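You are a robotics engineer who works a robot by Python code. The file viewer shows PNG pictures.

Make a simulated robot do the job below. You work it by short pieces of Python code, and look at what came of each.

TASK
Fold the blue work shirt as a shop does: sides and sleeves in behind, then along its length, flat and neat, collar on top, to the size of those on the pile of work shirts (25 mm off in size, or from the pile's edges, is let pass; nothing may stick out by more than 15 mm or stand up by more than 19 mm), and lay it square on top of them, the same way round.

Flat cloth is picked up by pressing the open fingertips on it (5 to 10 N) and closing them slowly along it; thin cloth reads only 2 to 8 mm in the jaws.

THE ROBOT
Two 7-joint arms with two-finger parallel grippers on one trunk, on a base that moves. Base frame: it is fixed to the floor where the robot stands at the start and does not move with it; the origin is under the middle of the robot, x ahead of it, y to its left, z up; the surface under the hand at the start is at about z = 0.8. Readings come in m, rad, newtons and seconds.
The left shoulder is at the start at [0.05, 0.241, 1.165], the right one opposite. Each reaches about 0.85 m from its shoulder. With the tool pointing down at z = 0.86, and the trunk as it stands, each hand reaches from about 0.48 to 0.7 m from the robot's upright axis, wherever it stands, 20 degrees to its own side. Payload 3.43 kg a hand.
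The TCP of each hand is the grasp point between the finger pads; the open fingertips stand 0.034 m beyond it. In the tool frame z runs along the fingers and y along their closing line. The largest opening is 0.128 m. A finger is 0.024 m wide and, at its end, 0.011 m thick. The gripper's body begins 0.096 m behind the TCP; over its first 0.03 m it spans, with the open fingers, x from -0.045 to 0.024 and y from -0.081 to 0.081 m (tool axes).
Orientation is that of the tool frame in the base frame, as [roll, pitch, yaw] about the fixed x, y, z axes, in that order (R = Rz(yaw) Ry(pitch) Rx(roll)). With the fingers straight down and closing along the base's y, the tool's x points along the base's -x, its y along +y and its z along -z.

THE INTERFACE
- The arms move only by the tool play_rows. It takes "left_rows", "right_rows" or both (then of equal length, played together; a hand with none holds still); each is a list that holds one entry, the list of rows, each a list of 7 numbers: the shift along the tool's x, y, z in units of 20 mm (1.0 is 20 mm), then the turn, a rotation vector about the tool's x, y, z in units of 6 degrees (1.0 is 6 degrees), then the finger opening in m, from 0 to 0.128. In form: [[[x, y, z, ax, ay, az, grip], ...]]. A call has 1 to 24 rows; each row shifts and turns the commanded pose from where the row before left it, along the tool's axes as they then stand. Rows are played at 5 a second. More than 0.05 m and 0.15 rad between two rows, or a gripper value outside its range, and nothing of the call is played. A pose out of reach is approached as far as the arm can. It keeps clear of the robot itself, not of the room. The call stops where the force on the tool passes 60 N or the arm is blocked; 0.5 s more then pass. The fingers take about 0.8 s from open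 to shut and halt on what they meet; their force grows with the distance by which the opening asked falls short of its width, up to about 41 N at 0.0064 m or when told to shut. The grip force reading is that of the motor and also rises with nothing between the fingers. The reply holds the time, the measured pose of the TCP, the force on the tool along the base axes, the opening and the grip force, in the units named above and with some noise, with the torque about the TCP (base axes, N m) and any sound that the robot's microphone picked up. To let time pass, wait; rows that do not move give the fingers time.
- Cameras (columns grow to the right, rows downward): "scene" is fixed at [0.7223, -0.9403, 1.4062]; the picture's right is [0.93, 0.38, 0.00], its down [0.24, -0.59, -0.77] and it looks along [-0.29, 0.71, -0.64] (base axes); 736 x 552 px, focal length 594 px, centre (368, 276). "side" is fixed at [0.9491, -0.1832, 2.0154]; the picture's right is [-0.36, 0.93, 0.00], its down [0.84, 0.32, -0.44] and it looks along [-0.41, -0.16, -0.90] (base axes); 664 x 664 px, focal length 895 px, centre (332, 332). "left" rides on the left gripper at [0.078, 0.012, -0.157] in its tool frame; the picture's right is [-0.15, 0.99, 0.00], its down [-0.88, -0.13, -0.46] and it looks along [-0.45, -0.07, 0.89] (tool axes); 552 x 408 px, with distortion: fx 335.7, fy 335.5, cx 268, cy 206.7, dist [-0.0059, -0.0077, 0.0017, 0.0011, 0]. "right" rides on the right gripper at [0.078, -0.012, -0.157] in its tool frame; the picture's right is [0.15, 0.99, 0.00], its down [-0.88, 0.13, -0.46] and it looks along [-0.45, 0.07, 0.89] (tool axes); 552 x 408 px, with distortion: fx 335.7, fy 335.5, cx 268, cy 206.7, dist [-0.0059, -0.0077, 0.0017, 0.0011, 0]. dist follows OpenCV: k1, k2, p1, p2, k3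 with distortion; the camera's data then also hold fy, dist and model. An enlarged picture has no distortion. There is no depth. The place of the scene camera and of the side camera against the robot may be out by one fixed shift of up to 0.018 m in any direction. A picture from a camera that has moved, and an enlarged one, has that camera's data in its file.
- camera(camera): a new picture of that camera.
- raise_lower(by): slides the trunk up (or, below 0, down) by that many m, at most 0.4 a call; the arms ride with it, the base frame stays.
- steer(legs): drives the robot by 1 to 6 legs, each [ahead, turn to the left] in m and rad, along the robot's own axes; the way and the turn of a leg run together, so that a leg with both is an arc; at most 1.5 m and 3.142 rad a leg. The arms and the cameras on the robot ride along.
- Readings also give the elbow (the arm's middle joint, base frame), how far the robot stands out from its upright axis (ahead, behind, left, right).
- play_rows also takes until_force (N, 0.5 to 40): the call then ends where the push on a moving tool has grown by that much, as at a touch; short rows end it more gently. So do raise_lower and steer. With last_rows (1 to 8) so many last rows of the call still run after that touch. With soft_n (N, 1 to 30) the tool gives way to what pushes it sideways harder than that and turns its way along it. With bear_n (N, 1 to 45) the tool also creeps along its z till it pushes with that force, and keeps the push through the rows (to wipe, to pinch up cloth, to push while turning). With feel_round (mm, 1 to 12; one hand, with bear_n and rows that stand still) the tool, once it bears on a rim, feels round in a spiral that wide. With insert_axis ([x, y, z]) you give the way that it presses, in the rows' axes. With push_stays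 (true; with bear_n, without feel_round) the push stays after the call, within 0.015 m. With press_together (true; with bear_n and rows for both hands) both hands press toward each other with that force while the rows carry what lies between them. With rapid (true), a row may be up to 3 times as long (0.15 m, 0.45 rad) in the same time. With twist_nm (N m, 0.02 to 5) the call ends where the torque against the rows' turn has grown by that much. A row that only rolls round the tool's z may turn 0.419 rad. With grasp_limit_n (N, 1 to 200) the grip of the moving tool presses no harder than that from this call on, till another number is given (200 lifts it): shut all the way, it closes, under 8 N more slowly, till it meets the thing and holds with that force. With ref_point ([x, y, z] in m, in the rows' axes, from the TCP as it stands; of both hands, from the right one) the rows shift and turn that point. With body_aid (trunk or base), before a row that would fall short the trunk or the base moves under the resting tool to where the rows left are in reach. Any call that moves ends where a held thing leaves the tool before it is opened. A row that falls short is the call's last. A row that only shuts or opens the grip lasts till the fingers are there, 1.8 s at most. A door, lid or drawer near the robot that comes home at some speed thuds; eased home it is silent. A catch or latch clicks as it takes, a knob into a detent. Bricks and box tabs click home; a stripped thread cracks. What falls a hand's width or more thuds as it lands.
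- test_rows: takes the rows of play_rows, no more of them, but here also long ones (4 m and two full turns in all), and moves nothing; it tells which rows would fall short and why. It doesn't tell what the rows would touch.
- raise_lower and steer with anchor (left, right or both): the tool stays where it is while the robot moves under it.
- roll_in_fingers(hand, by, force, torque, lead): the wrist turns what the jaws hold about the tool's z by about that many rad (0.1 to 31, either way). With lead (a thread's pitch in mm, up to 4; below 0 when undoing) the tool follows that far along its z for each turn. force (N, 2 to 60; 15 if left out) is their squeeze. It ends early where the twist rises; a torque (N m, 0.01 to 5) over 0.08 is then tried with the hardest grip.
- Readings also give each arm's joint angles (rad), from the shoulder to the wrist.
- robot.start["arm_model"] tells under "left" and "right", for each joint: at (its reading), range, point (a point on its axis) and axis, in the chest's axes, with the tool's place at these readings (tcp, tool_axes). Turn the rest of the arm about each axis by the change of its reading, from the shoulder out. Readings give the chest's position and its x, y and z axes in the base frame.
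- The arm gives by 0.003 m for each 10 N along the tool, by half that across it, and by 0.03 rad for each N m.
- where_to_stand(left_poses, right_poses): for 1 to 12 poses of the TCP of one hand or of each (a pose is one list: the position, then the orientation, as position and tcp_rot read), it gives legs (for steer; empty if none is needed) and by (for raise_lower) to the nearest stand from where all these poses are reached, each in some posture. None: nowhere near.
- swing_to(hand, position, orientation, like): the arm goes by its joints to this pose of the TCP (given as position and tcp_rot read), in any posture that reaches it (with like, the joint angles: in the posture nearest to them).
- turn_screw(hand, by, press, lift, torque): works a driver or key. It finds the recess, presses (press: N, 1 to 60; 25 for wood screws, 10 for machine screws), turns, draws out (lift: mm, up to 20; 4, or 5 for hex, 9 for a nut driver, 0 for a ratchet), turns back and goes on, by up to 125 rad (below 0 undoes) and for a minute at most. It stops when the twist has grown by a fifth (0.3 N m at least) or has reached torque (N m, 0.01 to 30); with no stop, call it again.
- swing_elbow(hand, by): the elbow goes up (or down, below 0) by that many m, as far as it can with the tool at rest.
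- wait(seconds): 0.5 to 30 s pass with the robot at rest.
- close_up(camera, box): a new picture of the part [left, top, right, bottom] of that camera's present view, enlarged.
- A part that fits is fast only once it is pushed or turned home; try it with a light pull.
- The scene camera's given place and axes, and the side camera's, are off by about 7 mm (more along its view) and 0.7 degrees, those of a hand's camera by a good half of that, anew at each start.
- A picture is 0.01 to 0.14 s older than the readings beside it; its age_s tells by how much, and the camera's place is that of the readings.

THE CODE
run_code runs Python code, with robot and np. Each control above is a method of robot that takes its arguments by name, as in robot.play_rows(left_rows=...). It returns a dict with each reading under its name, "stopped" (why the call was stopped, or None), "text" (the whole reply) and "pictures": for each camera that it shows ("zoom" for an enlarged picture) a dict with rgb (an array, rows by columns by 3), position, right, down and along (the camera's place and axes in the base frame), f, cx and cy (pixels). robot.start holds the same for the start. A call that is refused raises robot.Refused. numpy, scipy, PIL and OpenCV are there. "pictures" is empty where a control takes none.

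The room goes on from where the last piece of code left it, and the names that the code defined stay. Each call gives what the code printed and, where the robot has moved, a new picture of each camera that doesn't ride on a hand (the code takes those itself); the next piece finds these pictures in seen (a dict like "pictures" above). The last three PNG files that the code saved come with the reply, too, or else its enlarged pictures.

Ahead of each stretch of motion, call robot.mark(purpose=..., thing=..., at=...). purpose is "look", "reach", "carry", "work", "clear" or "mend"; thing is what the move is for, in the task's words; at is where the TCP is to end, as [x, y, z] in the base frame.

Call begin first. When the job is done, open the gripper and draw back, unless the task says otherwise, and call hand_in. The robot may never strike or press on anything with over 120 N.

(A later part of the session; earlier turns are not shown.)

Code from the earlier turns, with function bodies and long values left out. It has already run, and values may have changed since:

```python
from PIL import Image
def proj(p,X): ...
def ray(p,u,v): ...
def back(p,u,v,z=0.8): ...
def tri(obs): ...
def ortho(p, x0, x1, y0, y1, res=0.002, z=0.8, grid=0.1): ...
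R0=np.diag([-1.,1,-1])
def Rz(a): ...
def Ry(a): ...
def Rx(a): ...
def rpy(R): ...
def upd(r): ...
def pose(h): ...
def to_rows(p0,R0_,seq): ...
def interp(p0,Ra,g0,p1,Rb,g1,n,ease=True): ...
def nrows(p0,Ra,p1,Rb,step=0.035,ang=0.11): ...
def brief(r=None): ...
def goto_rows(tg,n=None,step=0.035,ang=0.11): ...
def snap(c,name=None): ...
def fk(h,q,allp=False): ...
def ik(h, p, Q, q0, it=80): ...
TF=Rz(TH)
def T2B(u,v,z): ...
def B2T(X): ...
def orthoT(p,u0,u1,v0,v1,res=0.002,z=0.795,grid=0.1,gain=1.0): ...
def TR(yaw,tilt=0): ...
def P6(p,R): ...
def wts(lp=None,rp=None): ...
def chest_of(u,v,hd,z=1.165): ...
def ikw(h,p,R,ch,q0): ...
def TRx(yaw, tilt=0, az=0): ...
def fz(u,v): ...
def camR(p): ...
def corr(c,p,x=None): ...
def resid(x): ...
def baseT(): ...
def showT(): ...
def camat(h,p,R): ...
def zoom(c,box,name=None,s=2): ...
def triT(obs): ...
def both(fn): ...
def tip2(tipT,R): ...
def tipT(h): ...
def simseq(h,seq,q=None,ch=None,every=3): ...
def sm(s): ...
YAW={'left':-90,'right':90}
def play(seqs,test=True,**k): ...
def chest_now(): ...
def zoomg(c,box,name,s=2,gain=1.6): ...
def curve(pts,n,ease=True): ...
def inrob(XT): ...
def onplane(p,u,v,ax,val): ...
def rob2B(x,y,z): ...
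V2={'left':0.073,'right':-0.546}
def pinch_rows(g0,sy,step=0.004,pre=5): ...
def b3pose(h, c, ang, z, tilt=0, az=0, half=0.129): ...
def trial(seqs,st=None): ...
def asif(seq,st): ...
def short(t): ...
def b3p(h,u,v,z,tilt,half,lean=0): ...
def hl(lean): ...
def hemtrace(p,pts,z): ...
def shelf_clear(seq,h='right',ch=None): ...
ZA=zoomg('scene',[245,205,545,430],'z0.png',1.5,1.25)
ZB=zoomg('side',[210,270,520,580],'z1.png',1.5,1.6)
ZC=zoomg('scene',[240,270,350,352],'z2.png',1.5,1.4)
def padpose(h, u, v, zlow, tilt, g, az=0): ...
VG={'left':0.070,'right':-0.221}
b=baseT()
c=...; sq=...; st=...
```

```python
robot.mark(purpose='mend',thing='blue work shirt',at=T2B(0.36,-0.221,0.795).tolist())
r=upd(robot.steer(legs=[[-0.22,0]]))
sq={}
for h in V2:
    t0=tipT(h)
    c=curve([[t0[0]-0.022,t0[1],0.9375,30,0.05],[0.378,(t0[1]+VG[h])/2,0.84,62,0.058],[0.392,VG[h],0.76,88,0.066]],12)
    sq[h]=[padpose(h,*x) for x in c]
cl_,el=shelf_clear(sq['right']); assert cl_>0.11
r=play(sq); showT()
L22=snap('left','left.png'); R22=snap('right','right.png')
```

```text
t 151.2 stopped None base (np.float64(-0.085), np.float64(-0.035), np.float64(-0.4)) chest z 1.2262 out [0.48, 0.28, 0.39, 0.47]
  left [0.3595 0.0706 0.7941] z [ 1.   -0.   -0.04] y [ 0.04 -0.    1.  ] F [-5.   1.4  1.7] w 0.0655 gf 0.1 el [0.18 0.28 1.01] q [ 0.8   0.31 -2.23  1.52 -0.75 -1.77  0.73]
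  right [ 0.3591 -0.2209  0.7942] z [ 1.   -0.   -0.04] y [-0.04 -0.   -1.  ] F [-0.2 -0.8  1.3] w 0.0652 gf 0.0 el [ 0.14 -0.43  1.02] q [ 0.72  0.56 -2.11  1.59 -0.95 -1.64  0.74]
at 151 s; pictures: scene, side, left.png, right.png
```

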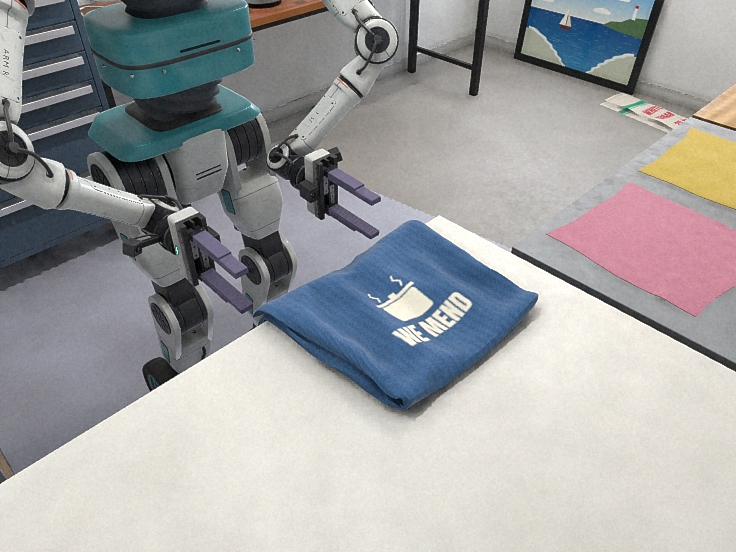

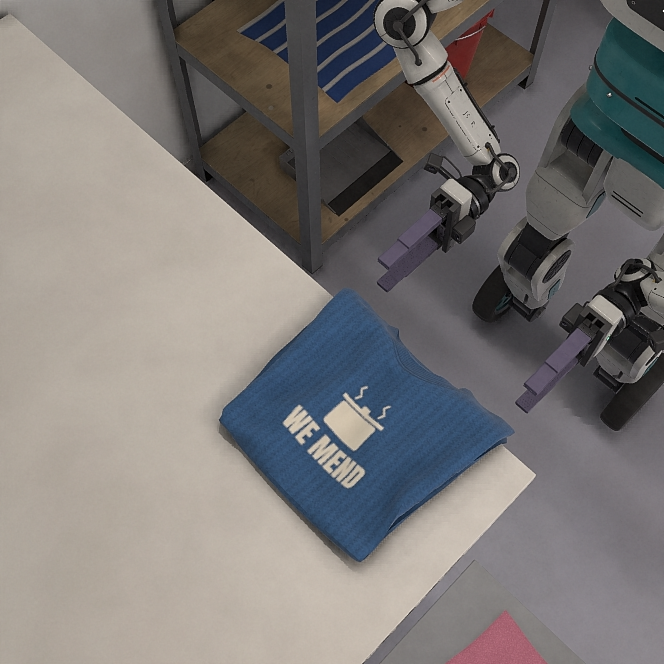

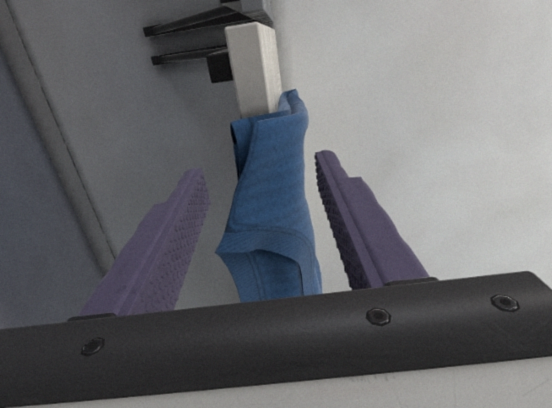

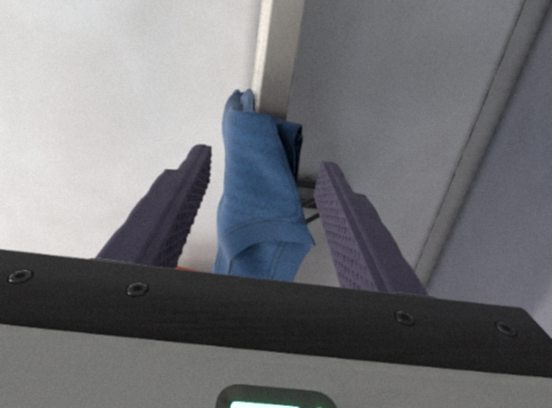

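```python
def zoomr(c,box,name,gain=1.6,s=2):
    z=robot.close_up(camera=c,box=box)['pictures']['zoom']
    im=np.clip(z['rgb']*gain,0,255).astype(np.uint8)
    Image.fromarray(im).resize((int(im.shape[1]*s),int(im.shape[0]*s)),Image.BICUBIC).save(name); return z
ZL=zoomr('left',[150,80,390,257],'z0.png',1.7); ZR=zoomr('right',[150,80,390,257],'z1.png',1.4); ZB=zoomg('side',[450,380,550,480],'z2.png',1.3,1.7)
```

```text
at 151 s; pictures: z0.png, z1.png, z2.png
```

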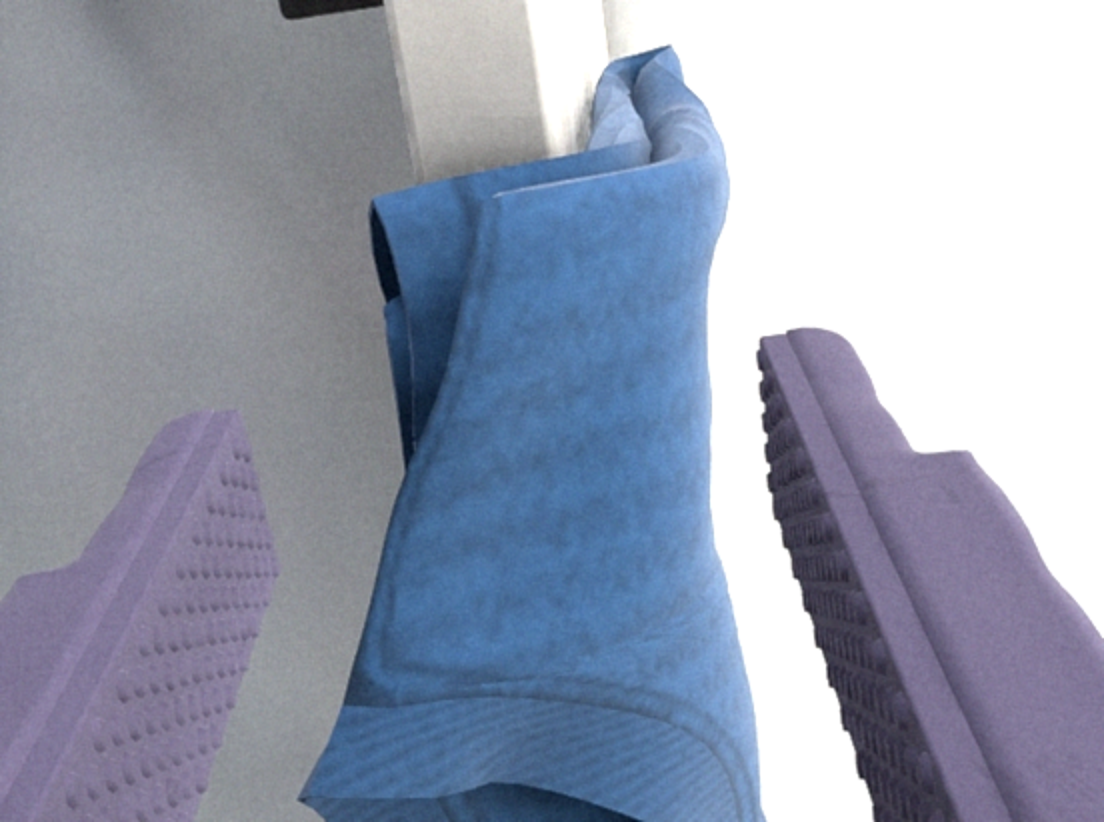

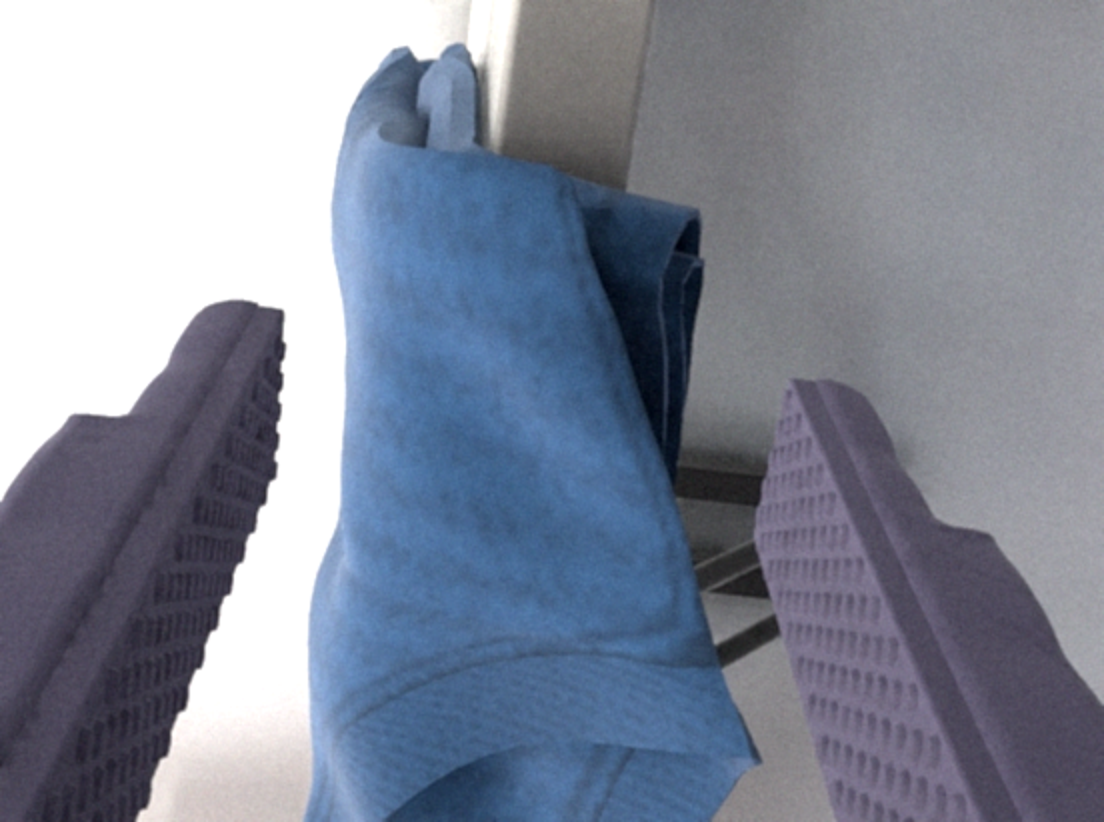

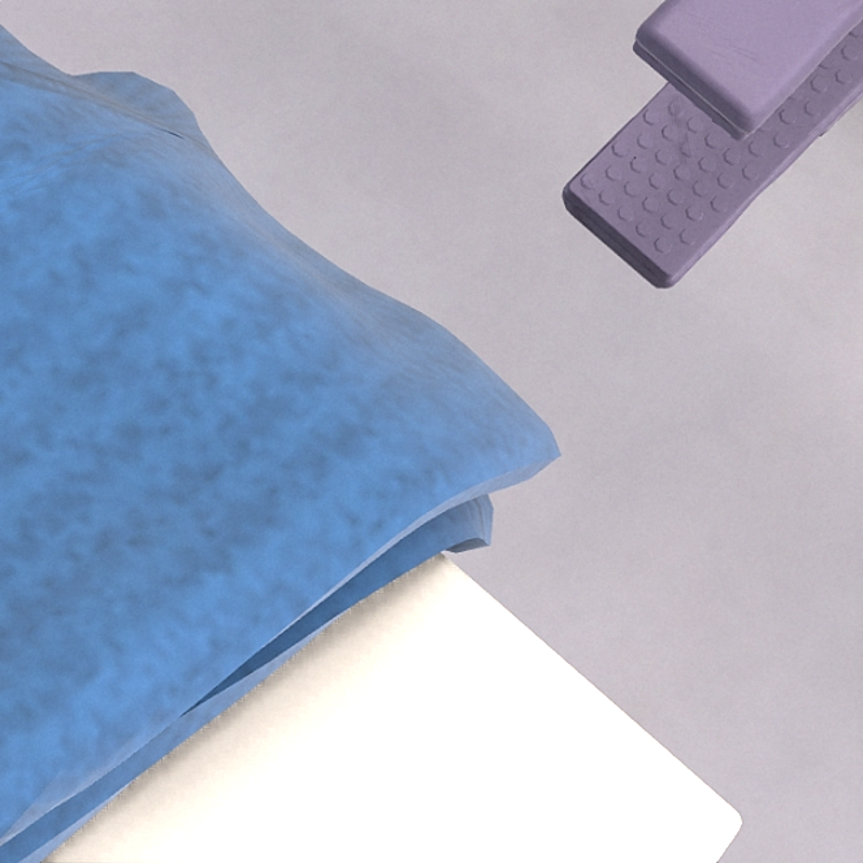

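```python
print('L top',triT([('left',ZL,494/2,195/2),('side',ZB,560/1.3,452/1.3)]))
print('L low',triT([('left',ZL,372/2,203/2),('side',ZB,487/1.3,545/1.3)]))
print('R top',triT([('right',ZR,555/2,168/2),('scene',ZC,128/1.5,477/1.5)]))
print('collar tips',triT([('left',L22,216,251),('right',R22,258,275)]) if 0 else '')
def onu(c,p,uv,u):
    q=corr(c,p); o=B2T(q['position']); d=B2T(ray(q,*uv)); return (o+d*(u-o[0])/d[0]).round(4)
for u in(0.44,0.455):
    print(u,'L edge',[onu('left',ZL,(a/2,b_/2),u).tolist() for a,b_ in[(455,330),(410,470),(345,705)]],'R edge',[onu('right',ZR,(a/2,b_/2),u).tolist() for a,b_ in[(620,330),(675,480),(720,665),(700,210)]])
print('table edge',onu('left',ZL,(540/2,150/2),0.475),onu('left',ZL,(415/2,175/2),0.475),onu('right',ZR,(505/2,140/2),0.475))
```

```text
L top (array([0.4428, 0.0923, 0.7912]), [[1.1, 3.5], [2.9, 3.7]])
L low (array([0.4556, 0.0915, 0.7701]), [[0.4, 1.2], [1.0, 1.0]])
R top (array([ 0.4467, -0.2454,  0.7888]), [[1.4, -1.8], [1.8, -2.8]])
collar tips 
0.44 L edge [[0.44, 0.074, 0.782], [0.44, 0.0515, 0.7707], [0.44, 0.0085, 0.751]] R edge [[0.44, -0.2219, 0.7754], [0.44, -0.1971, 0.7618], [0.44, -0.1623, 0.7471], [0.44, -0.2428, 0.7662]]
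0.455 L edge [[0.455, 0.0694, 0.7799], [0.455, 0.0455, 0.7679], [0.455, -0.0003, 0.747]] R edge [[0.455, -0.2174, 0.7735], [0.455, -0.191, 0.759], [0.455, -0.1541, 0.7435], [0.455, -0.2395, 0.7637]]
table edge [0.475  0.0929 0.7969] [0.475  0.0916 0.775 ] [ 0.475  -0.2426  0.7966]
at 151 s; pictures: none, as the robot has not moved
```

```python
VG={'left':0.078,'right':-0.231}; UG={'left':0.451,'right':0.454}
sq={}
for h in V2:
    u=UG[h]
    pts=[(0.405,0.765),(0.423,0.770),(0.438,0.772),(u-0.003,0.772),(u,0.773),(u,0.778),(u-0.001,0.785),(u-0.003,0.793),(u-0.005,0.802),(u-0.006,0.811),(u-0.005,0.819),(u-0.002,0.822)]
    sq[h]=[padpose(h,a,VG[h],z,88,0.066) for a,z in pts]
robot.mark(purpose='mend',thing='blue work shirt',at=sq['right'][-1][0].tolist())
r=play(sq); showT()
ZL=zoomr('left',[150,80,390,257],'z0.png',1.7); ZR=zoomr('right',[150,80,390,257],'z1.png',1.4); ZC=zoomg('scene',[220,260,330,342],'z2.png',1.5,1.4)
```

```text
t 154.0 stopped None base (np.float64(-0.085), np.float64(-0.035), np.float64(-0.4)) chest z 1.2262 out [0.54, 0.28, 0.43, 0.49]
  left [0.4161 0.078  0.8563] z [ 1.    0.   -0.04] y [0.04 0.   1.  ] F [-3.5  2.5 -1. ] w 0.0655 gf 0.1 el [0.19 0.32 1.04] q [ 0.89  0.45 -2.05  1.68 -0.76 -1.62  0.57]
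  right [ 0.4191 -0.2306  0.8559] z [ 1.   -0.   -0.04] y [-0.04 -0.   -1.  ] F [-1.  -0.4  2.2] w 0.0652 gf 0.0 el [ 0.16 -0.46  1.06] q [ 0.9   0.67 -2.06  1.74 -0.86 -1.52  0.66]
at 154 s; pictures: scene, side, z0.png, z1.png, z2.png
```

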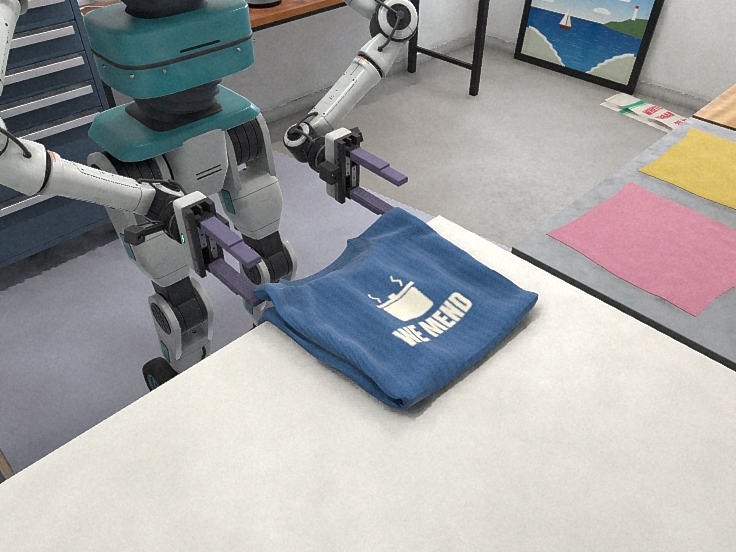

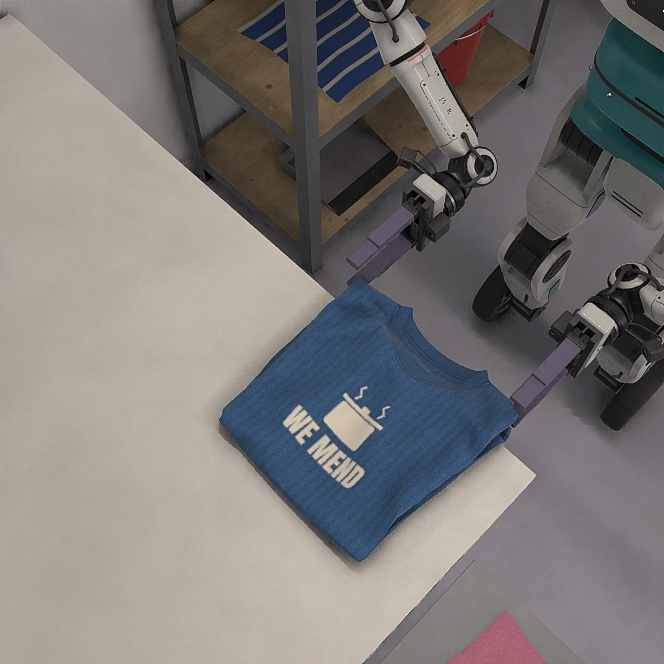

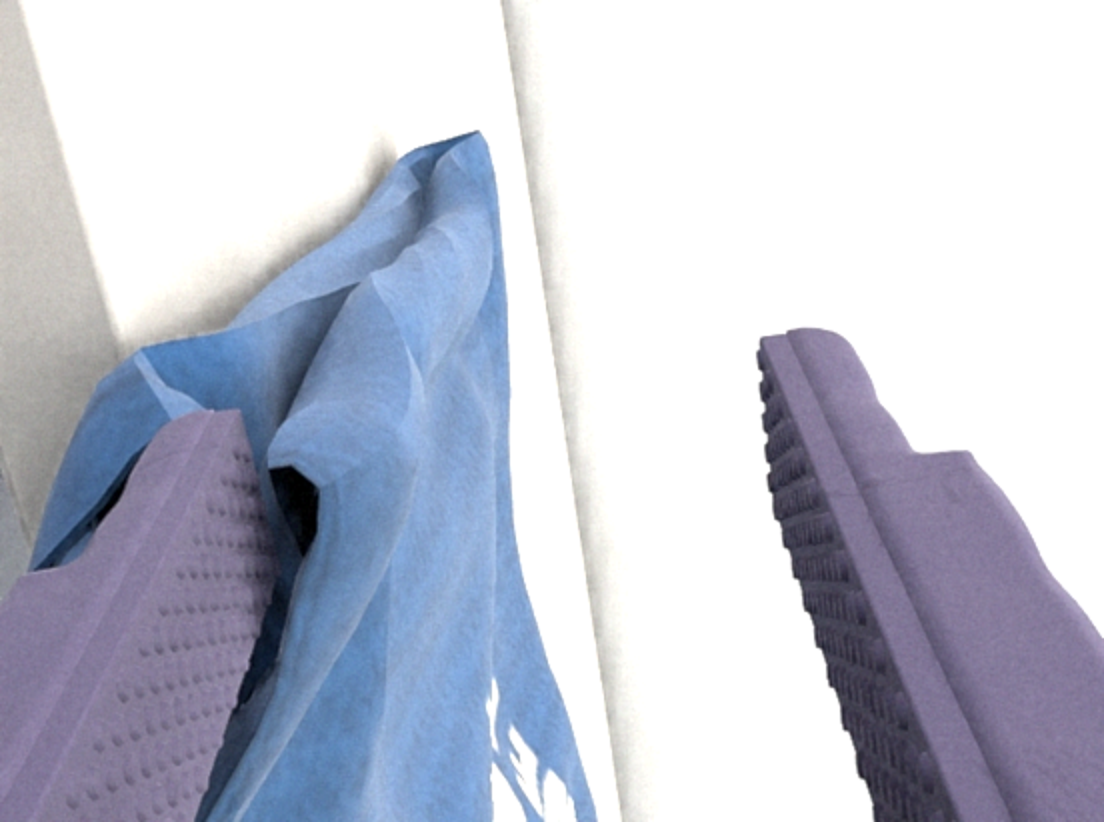

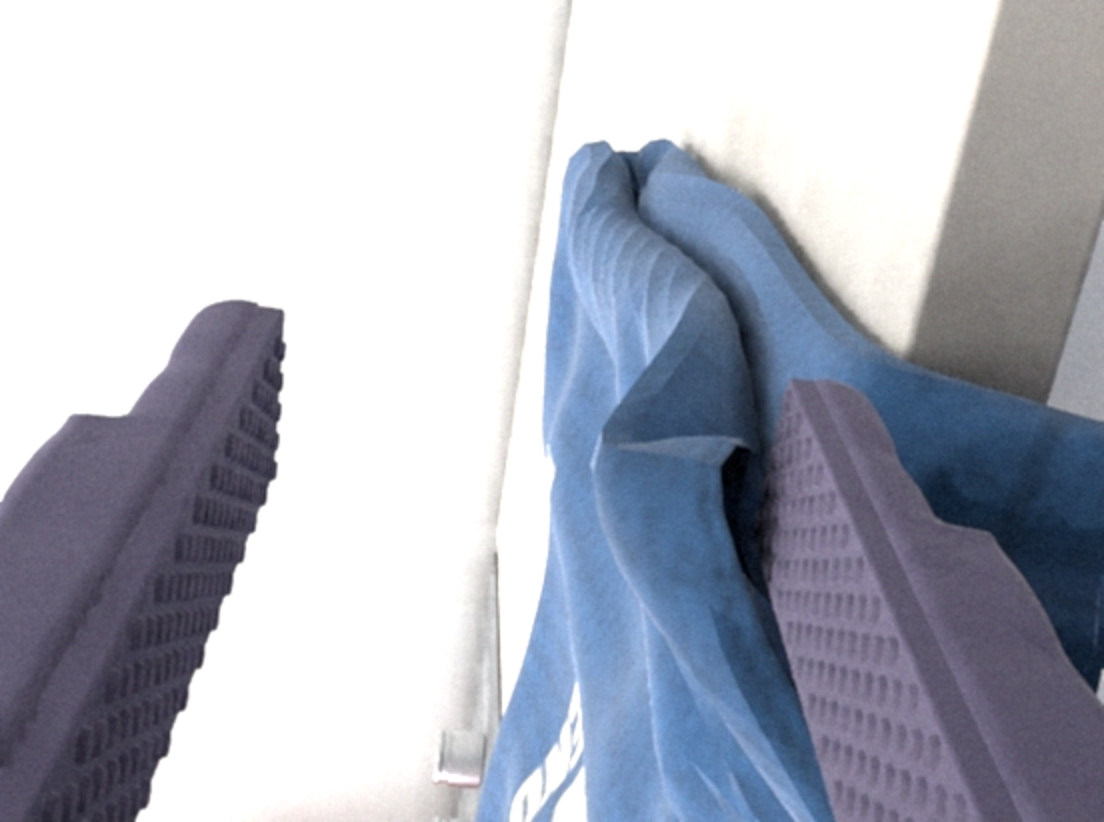

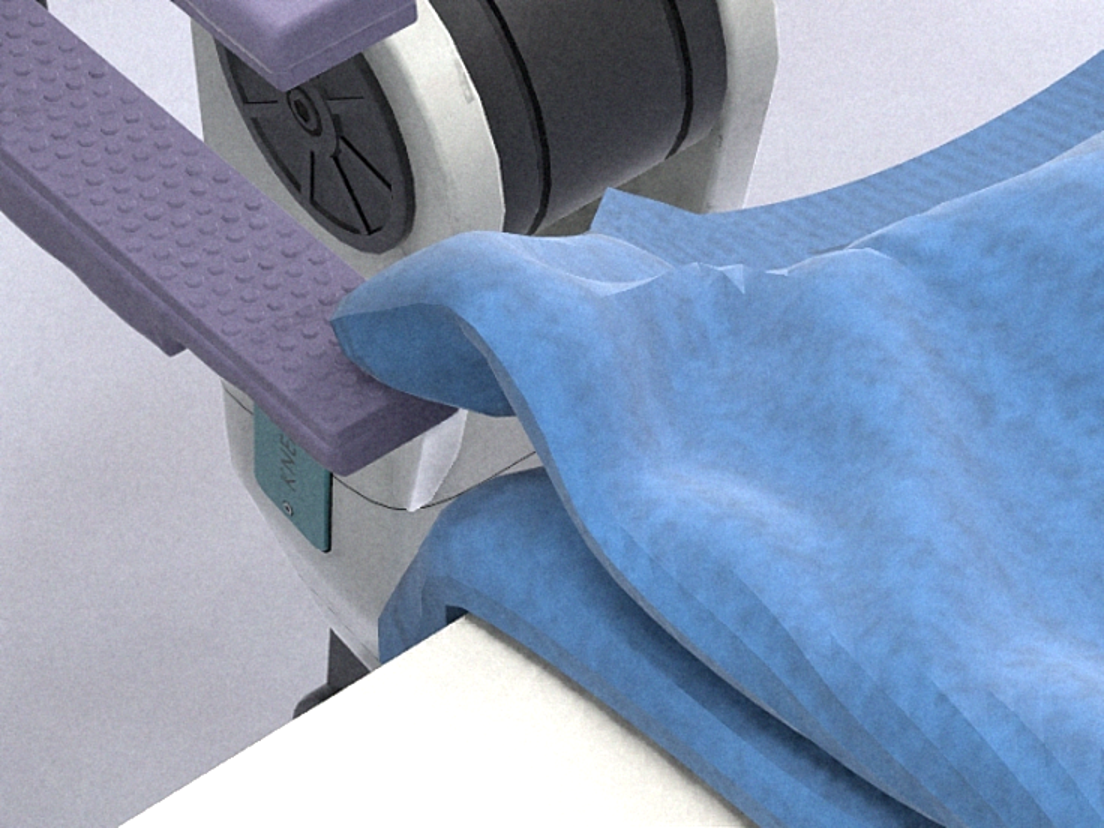

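```python
sq={}
for h in V2:
    u=UG[h]-0.002; sg=1 if h=='left' else -1; v=VG[h]
    pts=[(0.004,0.002,0.066),(0.009,0.004,0.058),(0.013,0.006,0.048),(0.014,0.006,0.038),(0.014,0.006,0.028),(0.014,0.006,0.018)]
    sq[h]=[padpose(h,u+a,v-sg*d,0.823,88,g) for a,d,g in pts]
    p,R,_=padpose(h,u+0.014,v-sg*0.006,0.823,88,0.006)
    sq[h]+=[(p,R,0.0)]*4
r=play(sq); showT()
ZL=zoomr('left',[150,80,390,257],'z0.png',1.7); ZR=zoomr('right',[150,80,390,257],'z1.png',1.4); ZC=zoomg('scene',[220,260,330,342],'z2.png',1.5,1.4)
```

```text
t 157.1 stopped None base (np.float64(-0.085), np.float64(-0.035), np.float64(-0.4)) chest z 1.2262 out [0.55, 0.28, 0.41, 0.47]
  left [0.4294 0.072  0.8268] z [ 1.    0.   -0.03] y [0.03 0.   1.  ] F [-4.5  1.5  2. ] w 0.0032 gf 41.4 el [0.18 0.3  1.02] q [ 0.84  0.39 -2.04  1.52 -0.78 -1.56  0.64]
  right [ 0.4321 -0.2251  0.8271] z [ 1.    0.01 -0.04] y [-0.04  0.   -1.  ] F [-1.7  1.2  1.9] w 0.0031 gf 41.1 el [ 0.16 -0.44  1.05] q [ 0.85  0.6  -2.04  1.59 -0.88 -1.47  0.73]
at 158 s; pictures: scene, side, z0.png, z1.png, z2.png
```

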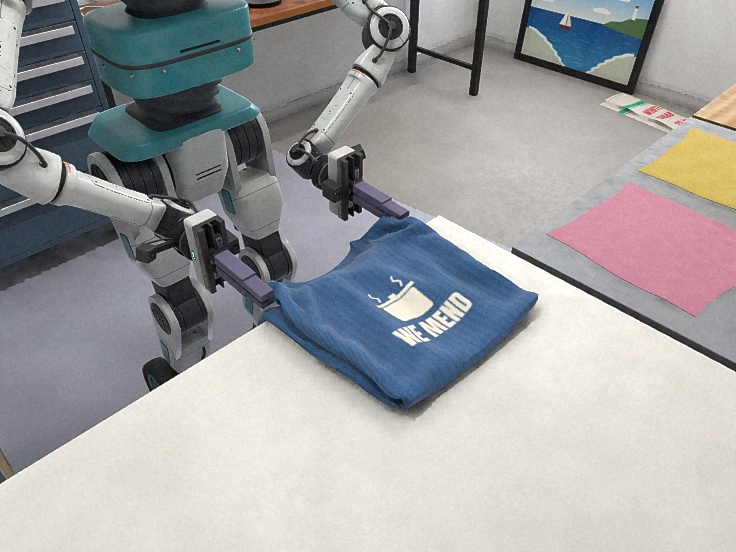

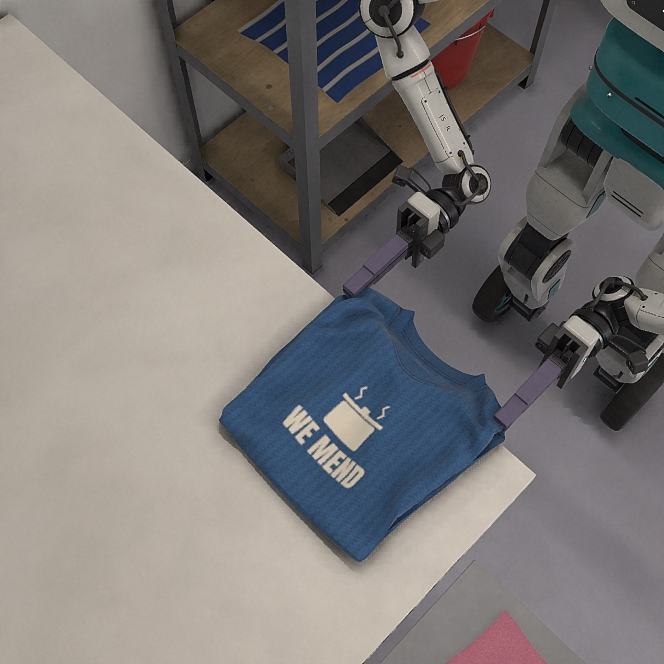

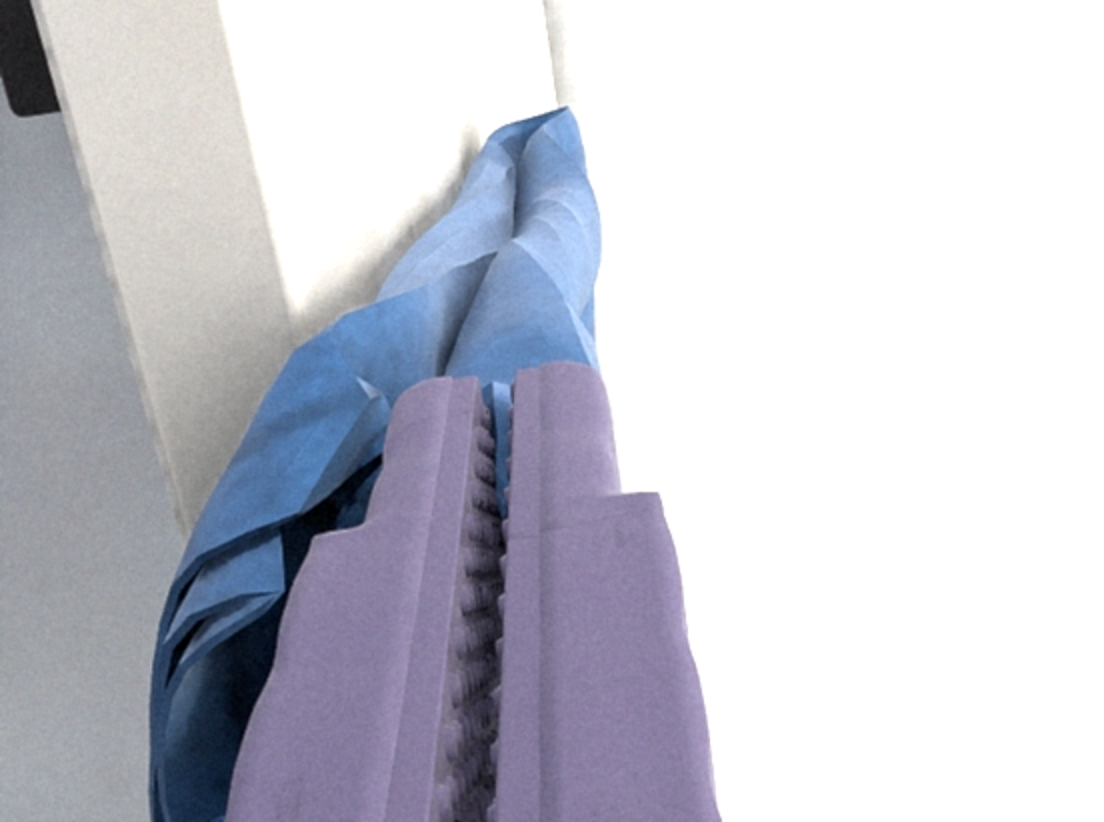

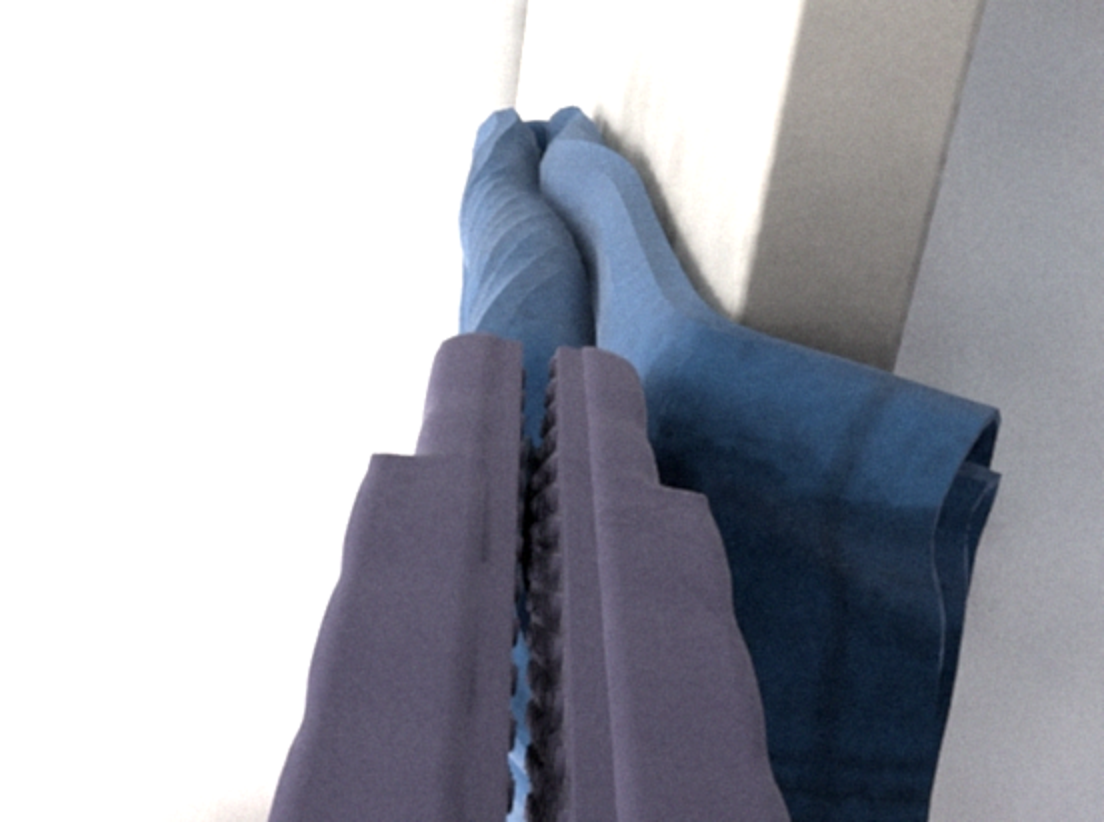

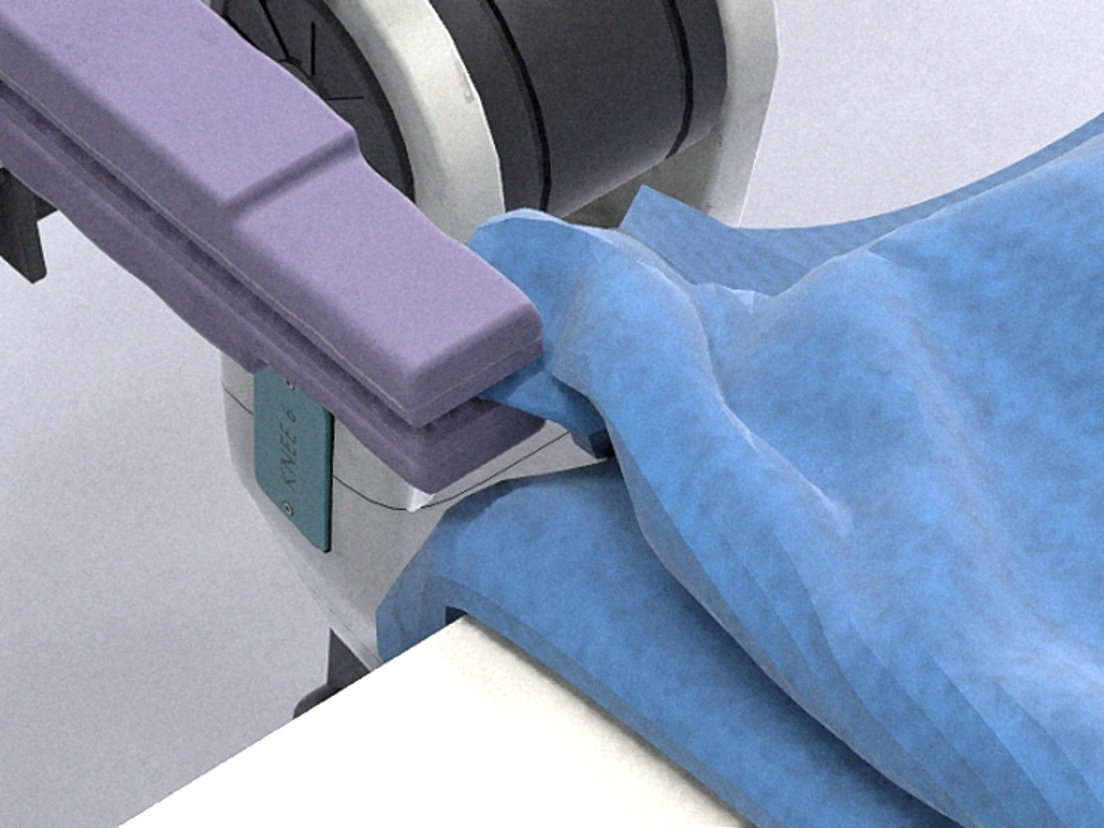

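```python
VC=-0.0765
def opose(h,u,z,tilt,half): return b3p(h,u,VC,z,tilt,half)
c=curve([[0.465,0.826,88,0.1485],[0.468,0.865,80,0.158],[0.52,0.95,60,0.164],[0.60,1.035,44,0.164],[0.655,1.075,36,0.164]],20)
sq={h:[opose(h,*x) for x in c] for h in V2}
cl_,el=shelf_clear(sq['right']); print(cl_,el); assert cl_>0.10
robot.mark(purpose='mend',thing='blue work shirt',at=T2B(0.985,VC-0.164,0.85).tolist())
r=play(sq); showT()
L23=snap('left','left.png'); R23=snap('right','right.png')
```

```text
0.127 [ 0.25 -0.41  1.28]
t 162.0 stopped None base (np.float64(-0.085), np.float64(-0.035), np.float64(-0.4)) chest z 1.2263 out [0.75, 0.28, 0.38, 0.43]
  left [0.6357 0.0863 1.1026] z [ 0.58  0.   -0.81] y [0.81 0.   0.58] F [-2.   1.4 -1.8] w 0.0032 gf 41.4 el [0.27 0.28 1.25] q [ 1.66  0.31 -1.5   1.06  1.16 -1.25 -0.76]
  right [ 0.635  -0.2409  1.1026] z [ 0.59 -0.   -0.81] y [-0.81 -0.   -0.59] F [ 0.8  0.7 -0.4] w 0.0029 gf 41.7 el [ 0.25 -0.41  1.28] q [ 1.76  0.48 -1.69  1.15  1.32 -1.13 -0.83]
at 162 s; pictures: scene, side, left.png, right.png
```

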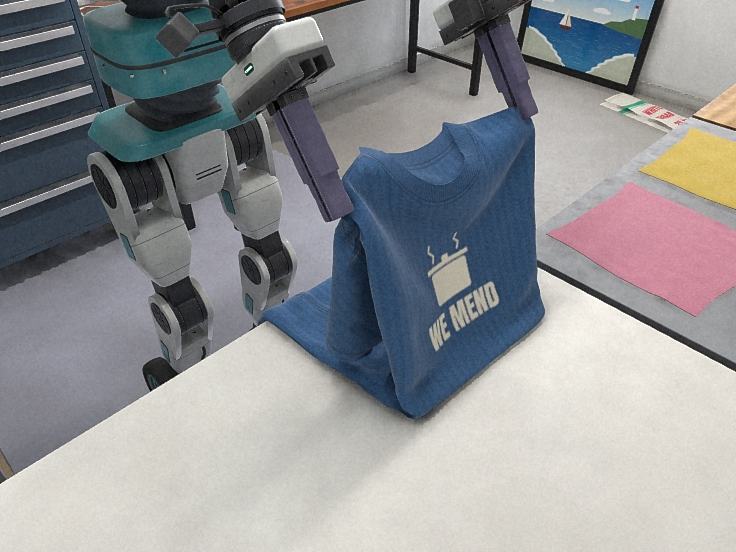

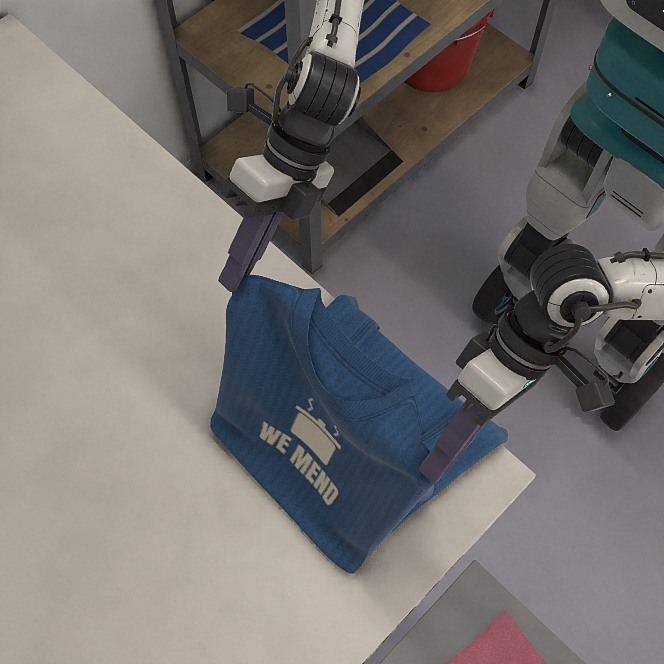

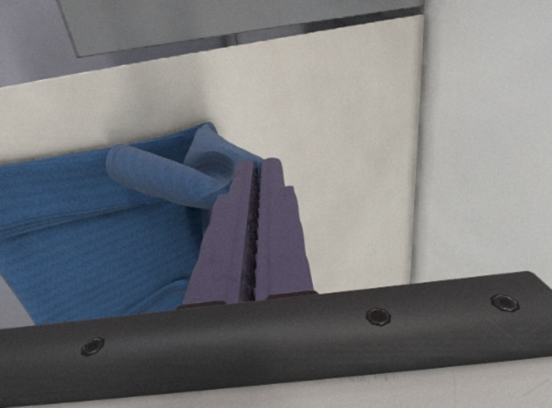

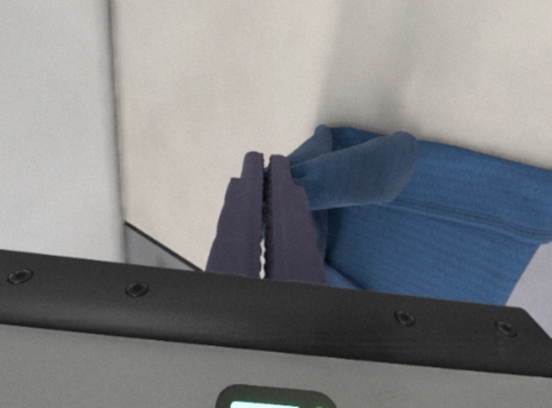

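```python
r=upd(robot.steer(legs=[[0.21,-0.06]])); showT()
r=upd(robot.steer(legs=[[0.228,0.06]],anchor='both')); showT()
L24=snap('left','left.png'); R24=snap('right','right.png')
```

```text
t 166.4 stopped None base (np.float64(0.13), np.float64(-0.045), np.float64(-3.5)) chest z 1.2263 out [0.75, 0.28, 0.38, 0.43]
  left [0.8559 0.0395 1.1023] z [ 0.59 -0.03 -0.81] y [ 0.81 -0.04  0.59] F [-2.8  2.3 -0.4] w 0.0032 gf 40.8 el [0.5  0.25 1.26] q [ 1.66  0.31 -1.5   1.07  1.15 -1.25 -0.76]
  right [ 0.8368 -0.2882  1.1025] z [ 0.59 -0.03 -0.81] y [-0.81  0.05 -0.59] F [ 0.2 -0.   0. ] w 0.0029 gf 40.8 el [ 0.44 -0.43  1.28] q [ 1.76  0.48 -1.68  1.14  1.33 -1.13 -0.84]
t 171.6 stopped None base (np.float64(0.361), np.float64(-0.05), np.float64(-0.1)) chest z 1.2266 out [0.53, 0.28, 0.45, 0.56]
  left [0.8569 0.0418 1.1022] z [ 0.58 -0.03 -0.81] y [ 0.81 -0.04  0.58] F [-2.   4.3  0.3] w 0.0032 gf 40.8 el [0.68 0.34 1.26] q [ 1.7   0.58 -1.47  2.07  1.12 -1.58 -0.15]
  right [ 0.8393 -0.2861  1.1026] z [ 0.58 -0.03 -0.81] y [-0.81  0.04 -0.58] F [ 0.7 -0.5 -0.3] w 0.0029 gf 40.2 el [ 0.57 -0.55  1.28] q [ 1.91  1.06 -1.69  2.26  1.21 -1.41 -0.28]
at 172 s; pictures: scene, side, left.png, right.png
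```

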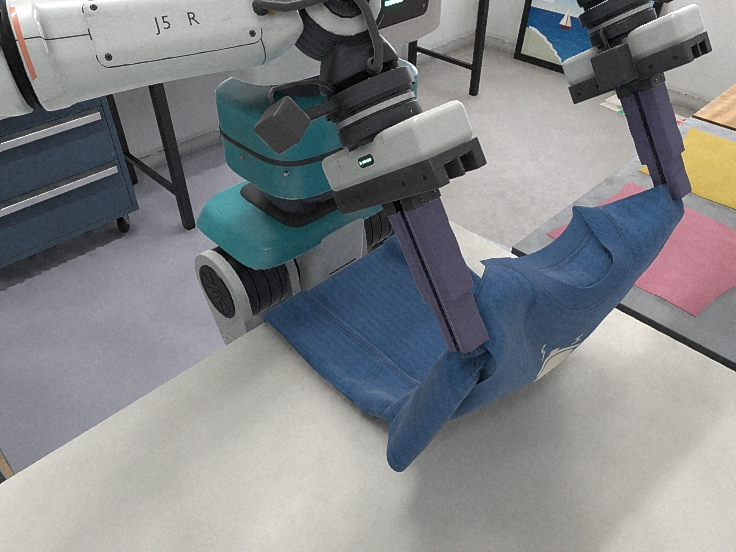

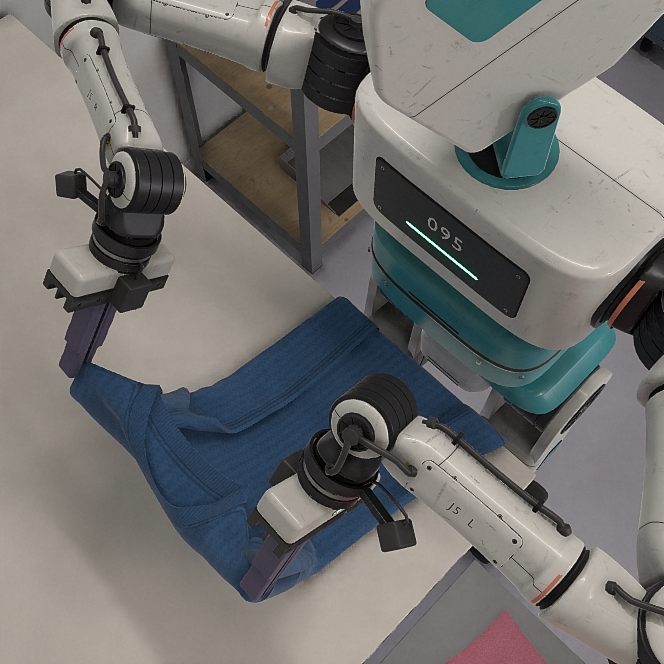

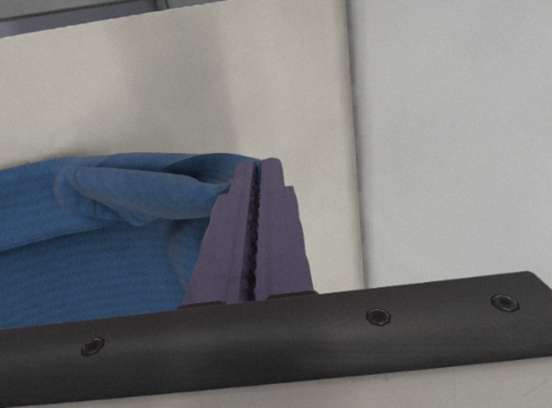

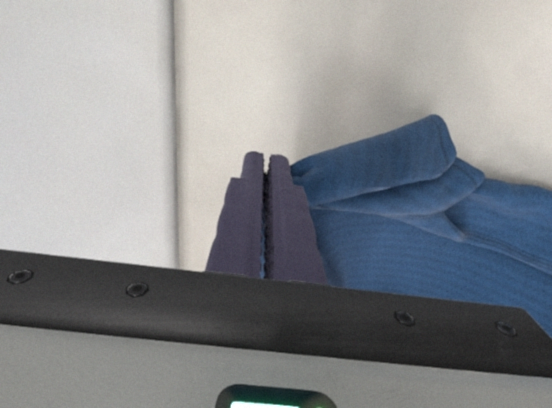

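```python
showT()
```

```text
t 171.6 stopped None base (np.float64(0.361), np.float64(-0.05), np.float64(-0.1)) chest z 1.2266 out [0.53, 0.28, 0.45, 0.56]
  left [0.8569 0.0418 1.1022] z [ 0.58 -0.03 -0.81] y [ 0.81 -0.04  0.58] F [-2.   4.3  0.3] w 0.0032 gf 40.8 el [0.68 0.34 1.26] q [ 1.7   0.58 -1.47  2.07  1.12 -1.58 -0.15]
  right [ 0.8393 -0.2861  1.1026] z [ 0.58 -0.03 -0.81] y [-0.81  0.04 -0.58] F [ 0.7 -0.5 -0.3] w 0.0029 gf 40.2 el [ 0.57 -0.55  1.28] q [ 1.91  1.06 -1.69  2.26  1.21 -1.41 -0.28]
at 172 s; pictures: none, as the robot has not moved
```

```python
ps=snap('side'); pc=snap('scene'); pl=snap('left'); pr=snap('right')
def mosaic(ims,name):
    H=max(i.shape[0] for i in ims)
    Image.fromarray(np.hstack([np.pad(i,((0,H-i.shape[0]),(0,0),(0,0))) for i in ims])).save(name)
mosaic([ps['rgb'],pc['rgb']],'a.png'); mosaic([pl['rgb'],pr['rgb']],'b.png')
z=zoomg('scene',[250,0,650,400],'c.png',s=1.5,gain=1.4)
```

```text
at 172 s; pictures: a.png, b.png, c.png
```

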